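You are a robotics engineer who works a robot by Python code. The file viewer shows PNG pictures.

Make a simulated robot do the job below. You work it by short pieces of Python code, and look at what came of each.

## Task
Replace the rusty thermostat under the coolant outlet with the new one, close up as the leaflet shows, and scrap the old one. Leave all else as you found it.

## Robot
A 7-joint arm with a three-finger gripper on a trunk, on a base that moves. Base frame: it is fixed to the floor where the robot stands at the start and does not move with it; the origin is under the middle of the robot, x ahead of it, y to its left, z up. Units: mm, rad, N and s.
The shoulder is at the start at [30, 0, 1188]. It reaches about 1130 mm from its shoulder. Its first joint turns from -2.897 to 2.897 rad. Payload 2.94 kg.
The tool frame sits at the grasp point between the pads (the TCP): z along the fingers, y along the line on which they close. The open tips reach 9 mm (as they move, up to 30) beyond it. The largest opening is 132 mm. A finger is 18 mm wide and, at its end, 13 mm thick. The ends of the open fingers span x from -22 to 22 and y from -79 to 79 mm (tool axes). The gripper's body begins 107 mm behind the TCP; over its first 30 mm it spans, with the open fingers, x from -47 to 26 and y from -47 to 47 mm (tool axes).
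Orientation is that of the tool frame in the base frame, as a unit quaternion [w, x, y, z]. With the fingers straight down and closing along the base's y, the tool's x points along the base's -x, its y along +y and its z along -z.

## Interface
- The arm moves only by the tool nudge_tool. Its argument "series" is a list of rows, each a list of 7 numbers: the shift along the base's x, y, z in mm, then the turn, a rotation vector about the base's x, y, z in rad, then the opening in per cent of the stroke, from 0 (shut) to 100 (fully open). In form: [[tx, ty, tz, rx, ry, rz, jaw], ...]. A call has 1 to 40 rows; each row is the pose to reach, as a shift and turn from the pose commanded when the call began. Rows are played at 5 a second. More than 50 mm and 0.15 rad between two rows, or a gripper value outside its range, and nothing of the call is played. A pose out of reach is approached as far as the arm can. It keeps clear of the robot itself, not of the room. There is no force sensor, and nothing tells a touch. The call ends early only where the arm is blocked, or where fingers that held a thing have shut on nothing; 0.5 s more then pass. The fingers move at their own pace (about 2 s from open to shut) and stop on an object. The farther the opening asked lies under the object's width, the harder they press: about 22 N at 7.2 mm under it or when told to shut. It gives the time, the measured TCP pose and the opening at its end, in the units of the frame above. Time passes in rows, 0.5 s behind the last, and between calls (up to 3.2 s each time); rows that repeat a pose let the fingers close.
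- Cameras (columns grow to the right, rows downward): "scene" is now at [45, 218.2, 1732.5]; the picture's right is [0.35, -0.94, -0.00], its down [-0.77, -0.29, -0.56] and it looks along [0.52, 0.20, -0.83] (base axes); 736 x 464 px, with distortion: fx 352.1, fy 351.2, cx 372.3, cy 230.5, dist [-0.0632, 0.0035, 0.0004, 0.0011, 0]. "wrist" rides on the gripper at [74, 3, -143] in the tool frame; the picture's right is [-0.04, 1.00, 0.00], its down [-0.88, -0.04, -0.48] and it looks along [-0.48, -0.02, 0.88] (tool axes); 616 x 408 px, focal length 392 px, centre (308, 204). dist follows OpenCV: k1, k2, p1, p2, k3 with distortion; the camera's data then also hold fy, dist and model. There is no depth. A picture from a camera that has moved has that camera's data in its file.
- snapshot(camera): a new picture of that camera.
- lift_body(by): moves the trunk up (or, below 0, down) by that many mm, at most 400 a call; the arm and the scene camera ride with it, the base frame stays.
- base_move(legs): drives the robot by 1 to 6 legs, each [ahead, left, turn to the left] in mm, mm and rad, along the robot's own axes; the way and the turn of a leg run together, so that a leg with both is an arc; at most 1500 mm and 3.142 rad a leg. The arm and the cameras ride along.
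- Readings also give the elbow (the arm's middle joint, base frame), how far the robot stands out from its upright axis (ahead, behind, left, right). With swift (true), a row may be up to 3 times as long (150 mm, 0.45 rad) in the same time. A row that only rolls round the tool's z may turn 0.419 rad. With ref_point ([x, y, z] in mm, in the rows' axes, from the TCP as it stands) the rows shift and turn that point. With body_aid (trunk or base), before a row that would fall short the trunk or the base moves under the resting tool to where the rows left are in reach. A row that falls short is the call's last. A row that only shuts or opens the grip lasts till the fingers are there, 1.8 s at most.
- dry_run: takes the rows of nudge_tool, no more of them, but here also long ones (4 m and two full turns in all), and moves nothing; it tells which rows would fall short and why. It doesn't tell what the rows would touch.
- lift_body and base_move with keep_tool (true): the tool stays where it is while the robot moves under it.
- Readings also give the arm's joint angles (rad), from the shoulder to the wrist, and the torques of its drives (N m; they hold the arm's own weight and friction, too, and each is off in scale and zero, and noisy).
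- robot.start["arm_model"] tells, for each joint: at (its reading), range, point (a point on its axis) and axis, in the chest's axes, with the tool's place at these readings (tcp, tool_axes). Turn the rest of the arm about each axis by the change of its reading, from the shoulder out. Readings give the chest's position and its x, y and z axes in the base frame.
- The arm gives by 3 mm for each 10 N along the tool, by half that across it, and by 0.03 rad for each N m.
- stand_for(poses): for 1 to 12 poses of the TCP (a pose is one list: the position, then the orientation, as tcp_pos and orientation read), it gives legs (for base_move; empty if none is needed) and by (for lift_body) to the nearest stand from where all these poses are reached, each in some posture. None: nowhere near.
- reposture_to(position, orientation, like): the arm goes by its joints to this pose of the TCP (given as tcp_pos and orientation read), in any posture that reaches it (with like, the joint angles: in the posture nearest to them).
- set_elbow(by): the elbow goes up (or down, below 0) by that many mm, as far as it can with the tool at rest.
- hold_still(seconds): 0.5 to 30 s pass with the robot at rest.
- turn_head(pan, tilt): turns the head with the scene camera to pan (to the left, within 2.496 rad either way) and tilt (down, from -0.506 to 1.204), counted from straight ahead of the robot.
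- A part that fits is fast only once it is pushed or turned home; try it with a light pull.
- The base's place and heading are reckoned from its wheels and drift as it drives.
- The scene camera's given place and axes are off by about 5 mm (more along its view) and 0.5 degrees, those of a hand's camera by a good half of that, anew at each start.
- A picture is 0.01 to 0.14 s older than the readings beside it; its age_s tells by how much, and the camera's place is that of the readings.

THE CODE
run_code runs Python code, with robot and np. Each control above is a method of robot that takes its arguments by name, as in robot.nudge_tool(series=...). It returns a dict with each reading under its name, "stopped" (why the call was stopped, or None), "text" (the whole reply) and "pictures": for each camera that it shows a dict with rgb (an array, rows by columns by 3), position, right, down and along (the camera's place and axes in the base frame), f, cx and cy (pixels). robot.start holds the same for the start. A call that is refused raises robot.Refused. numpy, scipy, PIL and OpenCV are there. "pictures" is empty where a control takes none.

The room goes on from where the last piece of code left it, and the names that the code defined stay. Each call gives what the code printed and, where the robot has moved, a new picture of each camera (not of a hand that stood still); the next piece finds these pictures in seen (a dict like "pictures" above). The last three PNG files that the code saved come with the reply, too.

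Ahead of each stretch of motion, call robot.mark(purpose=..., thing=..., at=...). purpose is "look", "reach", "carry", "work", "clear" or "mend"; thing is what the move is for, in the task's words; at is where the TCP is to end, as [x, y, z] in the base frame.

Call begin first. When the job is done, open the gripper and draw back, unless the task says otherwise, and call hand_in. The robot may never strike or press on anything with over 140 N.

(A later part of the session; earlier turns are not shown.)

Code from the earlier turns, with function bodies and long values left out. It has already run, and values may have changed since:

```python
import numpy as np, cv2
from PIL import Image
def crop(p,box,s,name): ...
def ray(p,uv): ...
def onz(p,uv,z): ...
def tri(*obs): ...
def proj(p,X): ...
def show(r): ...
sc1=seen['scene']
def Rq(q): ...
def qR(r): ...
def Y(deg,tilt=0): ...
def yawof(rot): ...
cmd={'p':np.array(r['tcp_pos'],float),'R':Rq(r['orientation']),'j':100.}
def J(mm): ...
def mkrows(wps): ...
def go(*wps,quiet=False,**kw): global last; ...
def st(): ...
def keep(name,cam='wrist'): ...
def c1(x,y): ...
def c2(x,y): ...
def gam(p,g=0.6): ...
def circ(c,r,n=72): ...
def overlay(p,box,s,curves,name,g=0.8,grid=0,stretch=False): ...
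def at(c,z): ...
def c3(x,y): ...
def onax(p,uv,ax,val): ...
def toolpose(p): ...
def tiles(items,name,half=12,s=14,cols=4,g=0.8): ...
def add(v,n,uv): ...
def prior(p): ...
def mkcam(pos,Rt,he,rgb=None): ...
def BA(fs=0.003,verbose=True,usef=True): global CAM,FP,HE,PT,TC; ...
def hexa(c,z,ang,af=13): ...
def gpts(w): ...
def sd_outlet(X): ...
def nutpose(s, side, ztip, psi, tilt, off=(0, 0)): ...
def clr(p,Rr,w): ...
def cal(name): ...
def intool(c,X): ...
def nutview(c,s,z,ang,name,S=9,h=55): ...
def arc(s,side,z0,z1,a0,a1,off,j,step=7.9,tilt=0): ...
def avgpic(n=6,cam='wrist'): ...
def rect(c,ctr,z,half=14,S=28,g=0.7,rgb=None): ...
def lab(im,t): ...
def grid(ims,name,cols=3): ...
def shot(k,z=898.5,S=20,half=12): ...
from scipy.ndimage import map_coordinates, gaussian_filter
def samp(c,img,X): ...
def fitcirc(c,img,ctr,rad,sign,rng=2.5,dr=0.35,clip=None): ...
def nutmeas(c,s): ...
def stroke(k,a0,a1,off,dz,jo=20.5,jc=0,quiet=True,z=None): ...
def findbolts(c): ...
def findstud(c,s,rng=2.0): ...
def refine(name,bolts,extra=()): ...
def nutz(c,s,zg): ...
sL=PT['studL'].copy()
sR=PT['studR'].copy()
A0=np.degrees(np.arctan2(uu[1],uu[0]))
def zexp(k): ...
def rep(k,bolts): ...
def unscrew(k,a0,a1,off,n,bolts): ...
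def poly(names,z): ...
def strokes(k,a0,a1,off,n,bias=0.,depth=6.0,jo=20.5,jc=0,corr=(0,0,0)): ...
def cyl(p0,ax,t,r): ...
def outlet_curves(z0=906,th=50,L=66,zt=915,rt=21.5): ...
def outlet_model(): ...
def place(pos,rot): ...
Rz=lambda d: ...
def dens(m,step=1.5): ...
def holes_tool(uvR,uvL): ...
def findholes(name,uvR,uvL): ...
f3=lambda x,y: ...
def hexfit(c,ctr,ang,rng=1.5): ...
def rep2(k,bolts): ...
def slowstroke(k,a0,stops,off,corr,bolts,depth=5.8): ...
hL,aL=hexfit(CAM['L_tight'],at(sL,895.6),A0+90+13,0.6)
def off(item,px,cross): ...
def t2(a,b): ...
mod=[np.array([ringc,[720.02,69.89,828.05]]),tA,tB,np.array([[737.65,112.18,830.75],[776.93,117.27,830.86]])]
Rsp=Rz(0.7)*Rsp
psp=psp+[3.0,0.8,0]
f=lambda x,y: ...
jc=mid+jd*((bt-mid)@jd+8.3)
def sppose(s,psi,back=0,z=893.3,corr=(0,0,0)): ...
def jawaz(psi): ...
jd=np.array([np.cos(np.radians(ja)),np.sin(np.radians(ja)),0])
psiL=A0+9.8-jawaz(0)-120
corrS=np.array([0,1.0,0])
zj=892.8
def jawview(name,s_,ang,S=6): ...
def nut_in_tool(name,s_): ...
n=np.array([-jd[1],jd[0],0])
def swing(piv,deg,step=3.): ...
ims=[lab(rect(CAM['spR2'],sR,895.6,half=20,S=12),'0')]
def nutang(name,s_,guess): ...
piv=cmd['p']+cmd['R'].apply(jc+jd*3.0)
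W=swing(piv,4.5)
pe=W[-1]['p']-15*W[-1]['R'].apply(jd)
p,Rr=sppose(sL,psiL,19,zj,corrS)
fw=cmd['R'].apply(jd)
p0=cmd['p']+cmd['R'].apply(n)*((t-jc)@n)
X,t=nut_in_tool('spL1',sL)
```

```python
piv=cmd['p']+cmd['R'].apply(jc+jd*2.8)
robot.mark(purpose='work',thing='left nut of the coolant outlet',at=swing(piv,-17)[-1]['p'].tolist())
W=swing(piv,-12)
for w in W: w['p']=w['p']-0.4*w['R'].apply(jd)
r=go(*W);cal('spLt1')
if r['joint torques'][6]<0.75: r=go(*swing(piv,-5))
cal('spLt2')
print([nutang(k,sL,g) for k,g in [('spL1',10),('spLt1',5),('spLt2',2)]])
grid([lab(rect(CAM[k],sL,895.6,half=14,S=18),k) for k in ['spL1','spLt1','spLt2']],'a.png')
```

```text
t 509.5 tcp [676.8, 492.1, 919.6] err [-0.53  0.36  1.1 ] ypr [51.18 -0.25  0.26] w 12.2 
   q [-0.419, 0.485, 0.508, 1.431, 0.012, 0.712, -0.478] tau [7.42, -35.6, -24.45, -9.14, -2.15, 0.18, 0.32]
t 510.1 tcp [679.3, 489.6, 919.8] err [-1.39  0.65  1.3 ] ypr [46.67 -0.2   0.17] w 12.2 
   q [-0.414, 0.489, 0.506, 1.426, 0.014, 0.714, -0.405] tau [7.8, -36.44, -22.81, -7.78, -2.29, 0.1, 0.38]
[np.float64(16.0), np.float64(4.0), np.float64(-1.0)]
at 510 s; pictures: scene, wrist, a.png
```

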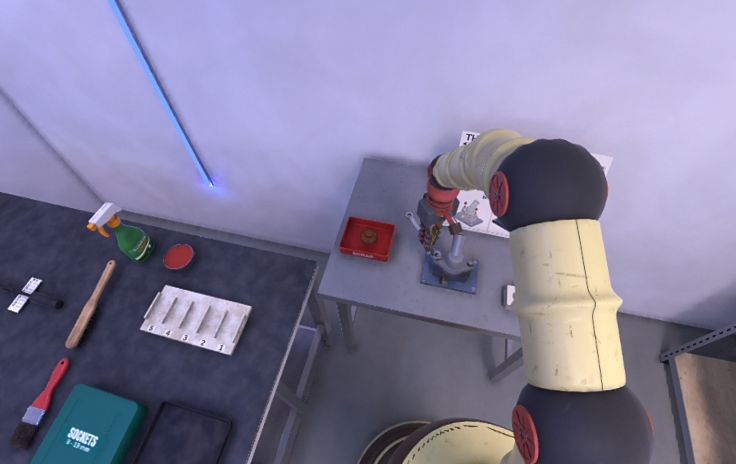

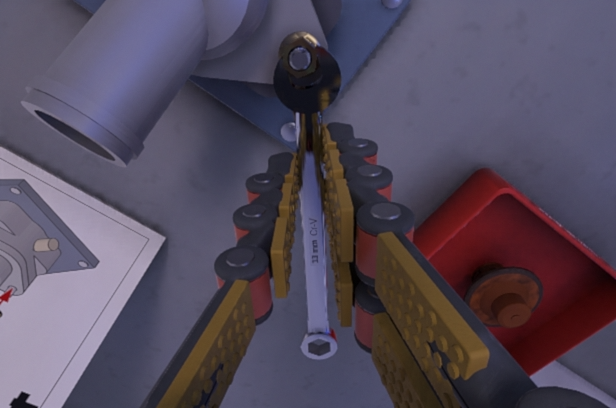

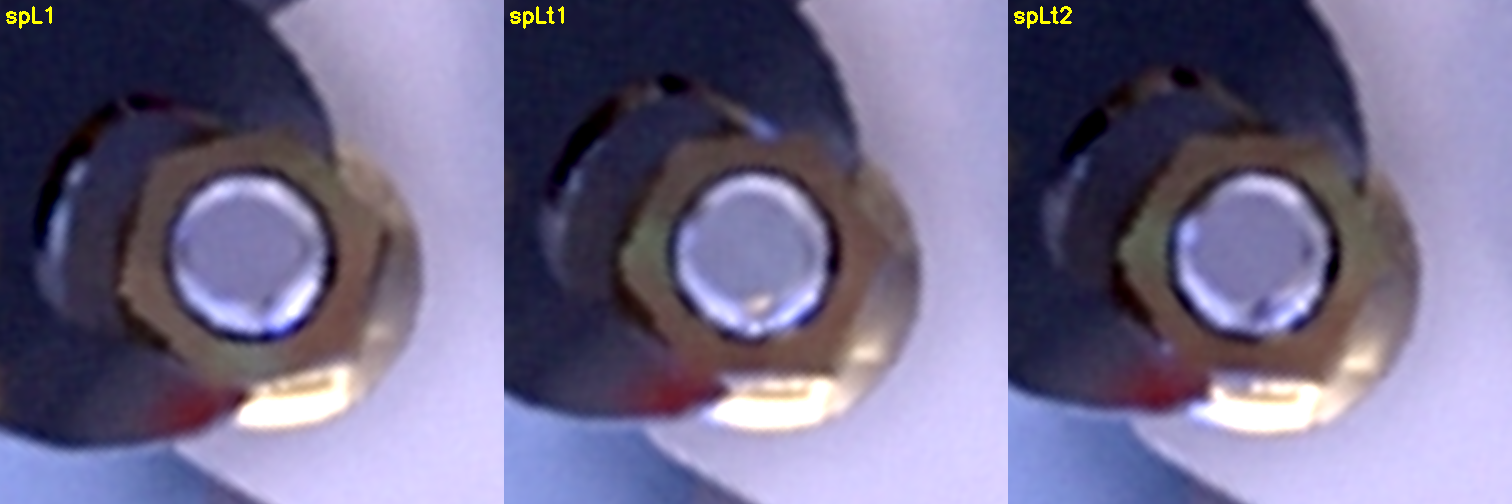

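```python
W=swing(piv,3.5,2)
for w in W: w['p']=w['p']-1.2*w['R'].apply(jd)
pe=W[-1]['p']-15*W[-1]['R'].apply(jd)
robot.mark(purpose='clear',thing='left nut of the coolant outlet',at=pe.tolist())
go(*W,dict(p=pe,v=4));cal('spL_off');print(nutang('spL_off',sL,0))
robot.mark(purpose='carry',thing='spanner',at=psp.tolist())
go(dict(p=pe+[3,2,45]),dict(p=[702,470,1002],R=Y(60)),dict(p=[718,300,1002],R=Y(82),v=45),dict(p=[724,160,950],R=Y(89),v=40),dict(p=psp+[0,5,40],R=Rsp,v=30),dict(p=psp+[0,0,12],v=15))
c=cal('Sp_back0');print(c['tcp']-CAM['Sp_grip']['tcp'])
grid([lab(rect(CAM[k],sL,895.6,half=14,S=18),k) for k in ['spL0','spL_off']],'b.png')
grid([overlay(CAM[n],(188,20,428,390),3,[],None,stretch=True) for n in ['Sp_back0','Sp_grip']],'a.png')
```

```text
t 511.7 tcp [684.4, 505.4, 918.3] err [-1.04 -0.11 -0.2 ] ypr [49.44  0.06  0.15] w 12.2 
   q [-0.435, 0.517, 0.492, 1.393, 0.007, 0.737, -0.428] tau [1.94, -37.01, -24.05, -8.45, -0.11, -0.18, 0.1]
-1.5
t 516.1 tcp [725.1, 95.7, 863.7] err [ 1.35 -0.31  0.76] ypr [89.1  -4.21  0.2 ] w 12.2 
   q [0.255, 0.588, 0.534, 1.36, 0.115, 0.679, -1.895] tau [1.5, -38.15, -23.8, -8.19, -0.09, -0.08, 0.22]
[ 0.89  0.47 13.2 ]
at 516 s; pictures: scene, wrist, b.png, a.png
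```

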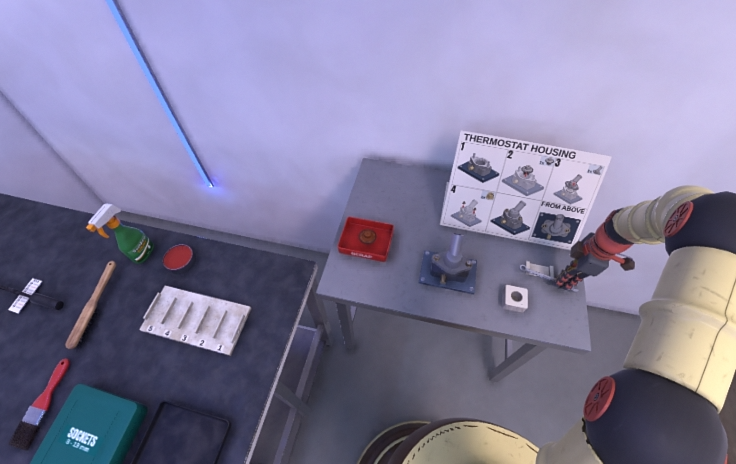

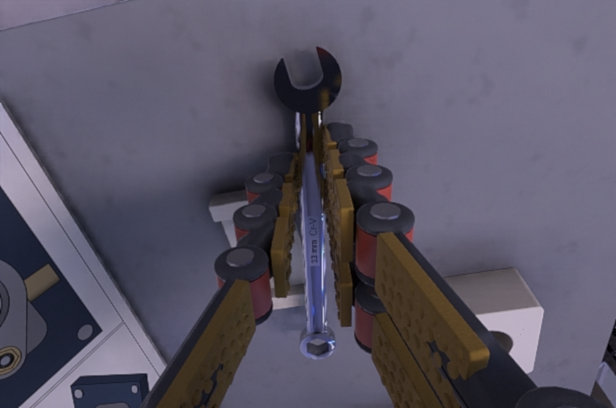

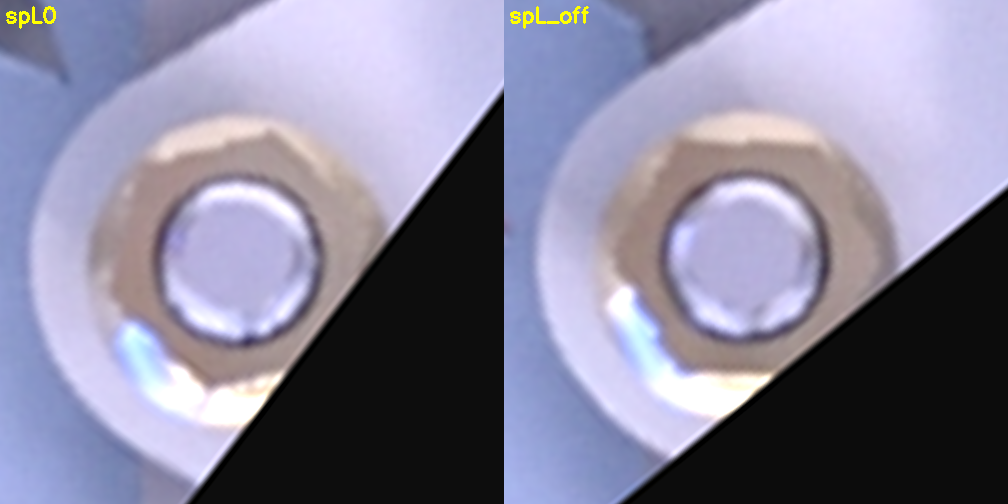

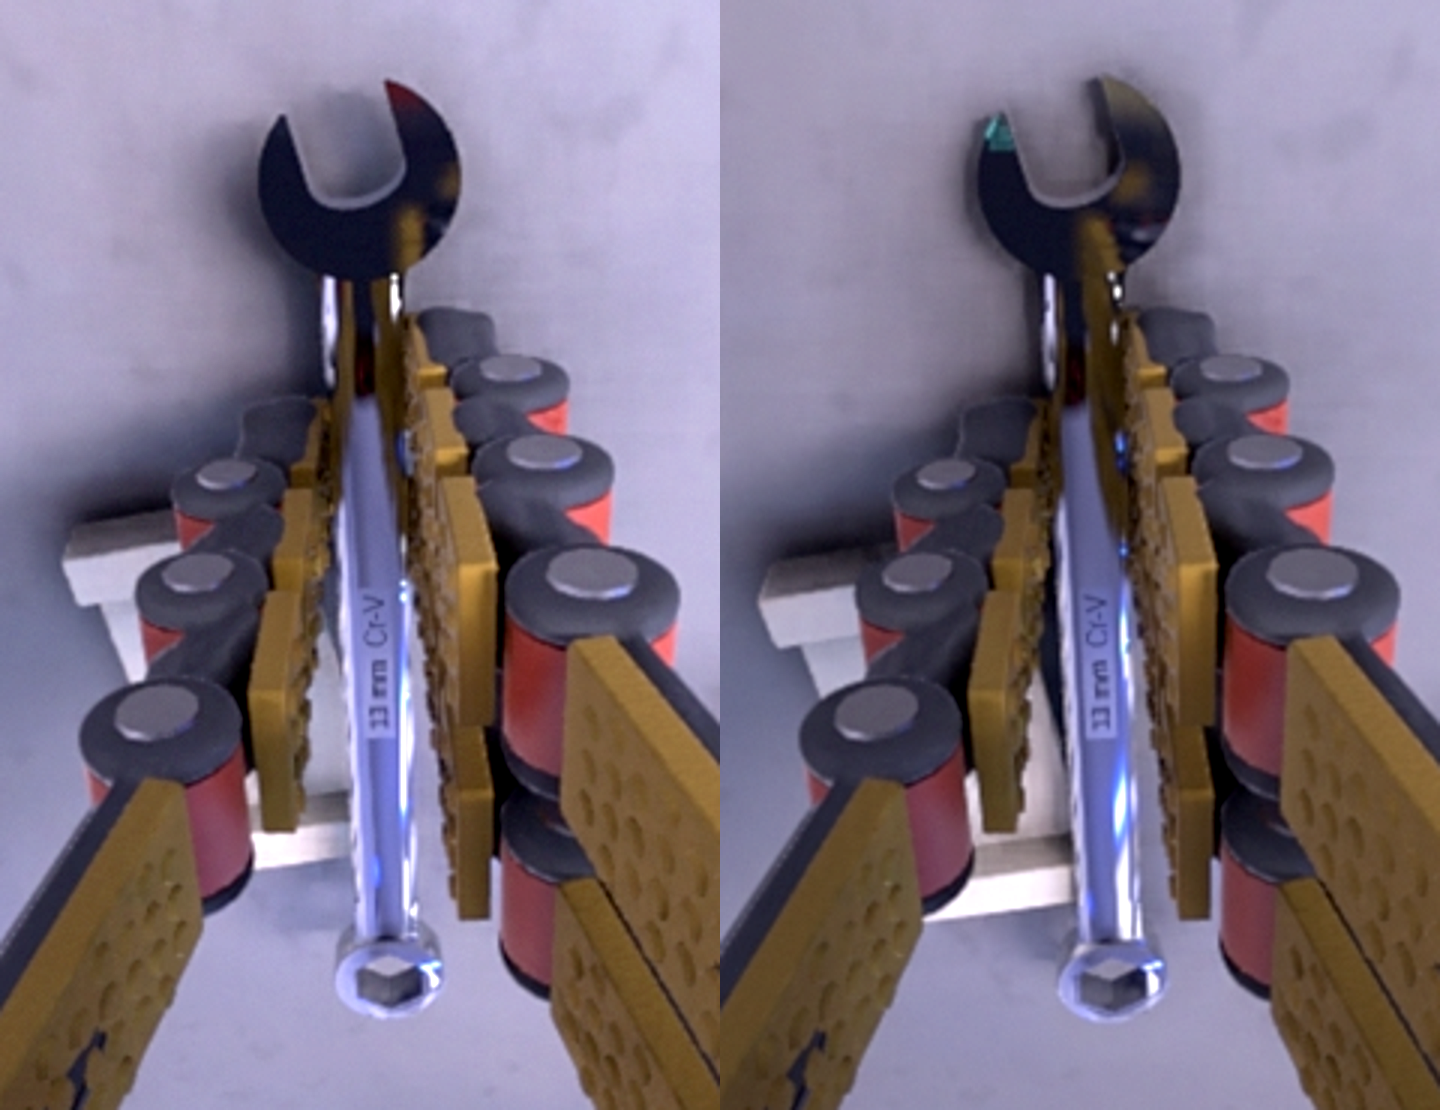

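```python
pd=psp+[2.5,0,0]
go(dict(p=pd,v=3.5))
robot.mark(purpose='clear',thing='spanner',at=[635,290,1040])
go(dict(j=J(22)),dict(p=pd+Rsp.apply([0,0,-20]),v=12));c=cal('Sp_laid')
go(dict(p=pd+[-10,15,80],R=Y(89),j=J(40)),dict(p=[635,290,1040],j=100))
c=cal('final');s=keep('sF','scene')
crop(c,(100,0,520,330),3,'a.png')
a=Image.fromarray(np.asarray(sc1['rgb']).astype(np.uint8)).crop((310,120,630,360)).resize((800,600),Image.LANCZOS);b=Image.fromarray(np.asarray(s['rgb']).astype(np.uint8)).crop((310,120,630,360)).resize((800,600),Image.LANCZOS)
Image.fromarray(np.hstack([a,b])).save('b.png')
grid([overlay(CAM[n],(188,20,428,390),2,mod,None,stretch=True) for n in ['Sp_laid','preSp']],'c.png')
```

```text
t 517.2 tcp [725.9, 94.4, 850.9] err [-0.35 -1.61 -0.04] ypr [89.1  -4.54  0.2 ] w 12.2 
   q [0.257, 0.611, 0.538, 1.344, 0.126, 0.67, -1.908] tau [1.74, -36.48, -22.62, -7.64, -0.2, -0.25, 0.19]
t 518.6 tcp [724.5, 93.3, 871.4] err [-1.72 -1.28  0.52] ypr [89.11 -4.22 -0.13] w 22.6 
   q [0.257, 0.574, 0.532, 1.363, 0.112, 0.684, -1.895] tau [1.65, -36.44, -23.01, -7.69, -0.29, 0.03, 0.23]
t 521.4 tcp [636.2, 289.9, 1041.0] err [ 1.2 -0.1  1. ] ypr [88.87  0.    0.  ] w 131.8 
   q [-0.101, 0.131, 0.508, 1.689, 0.005, 0.81, -1.449] tau [2.04, -26.77, -22.01, -8.82, -0.15, 0.11, 0.2]
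at 521 s; pictures: scene, wrist, a.png, b.png, c.png
```

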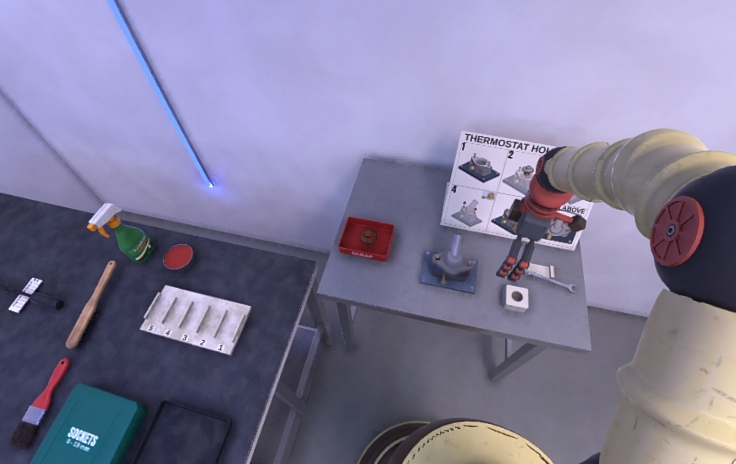

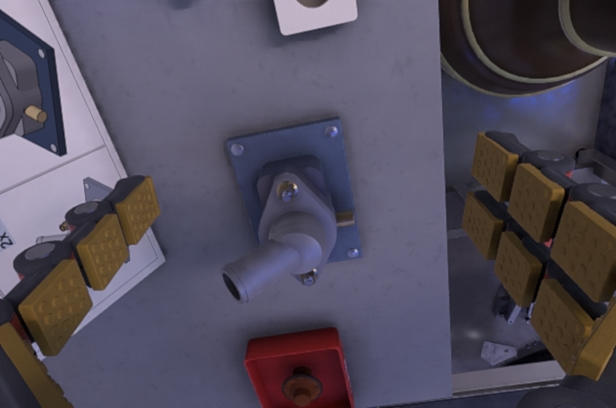

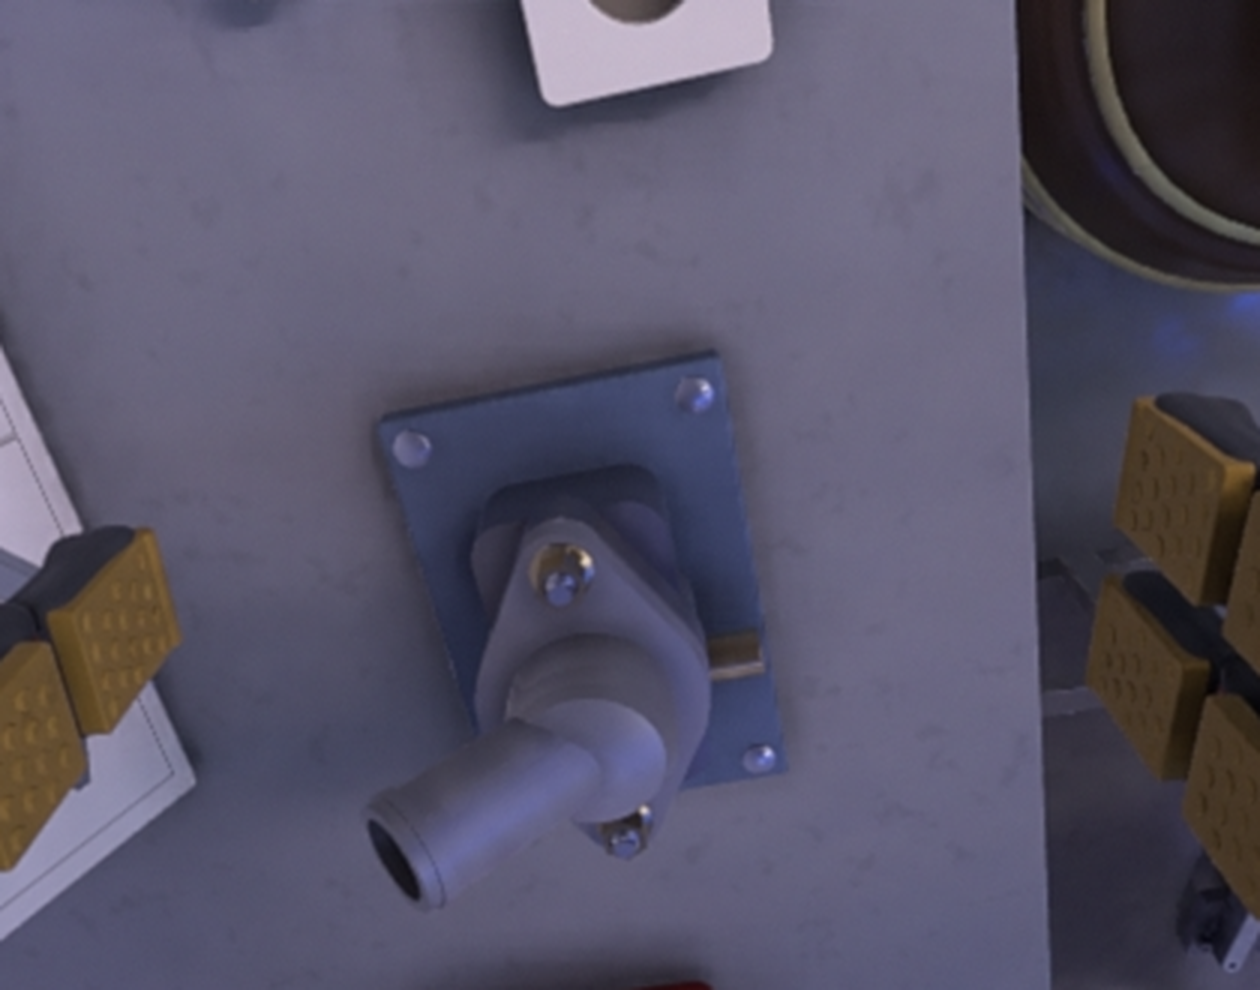

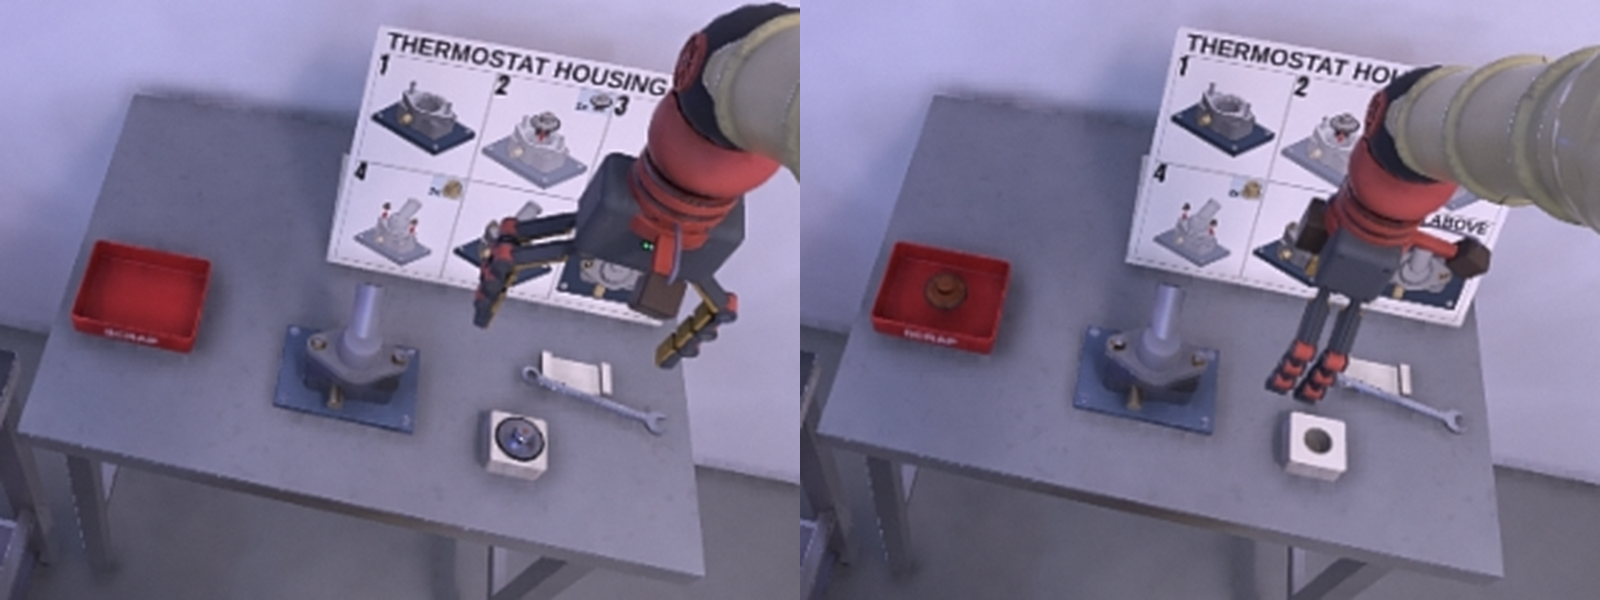

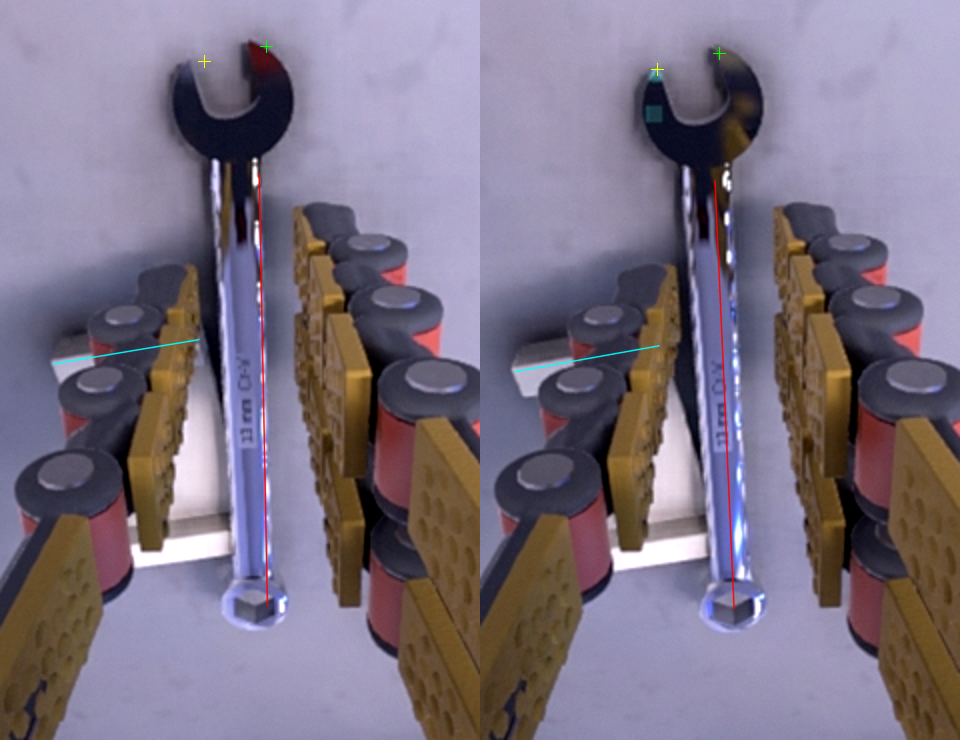

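Request:
hand_in()

```text
Handed in.
```

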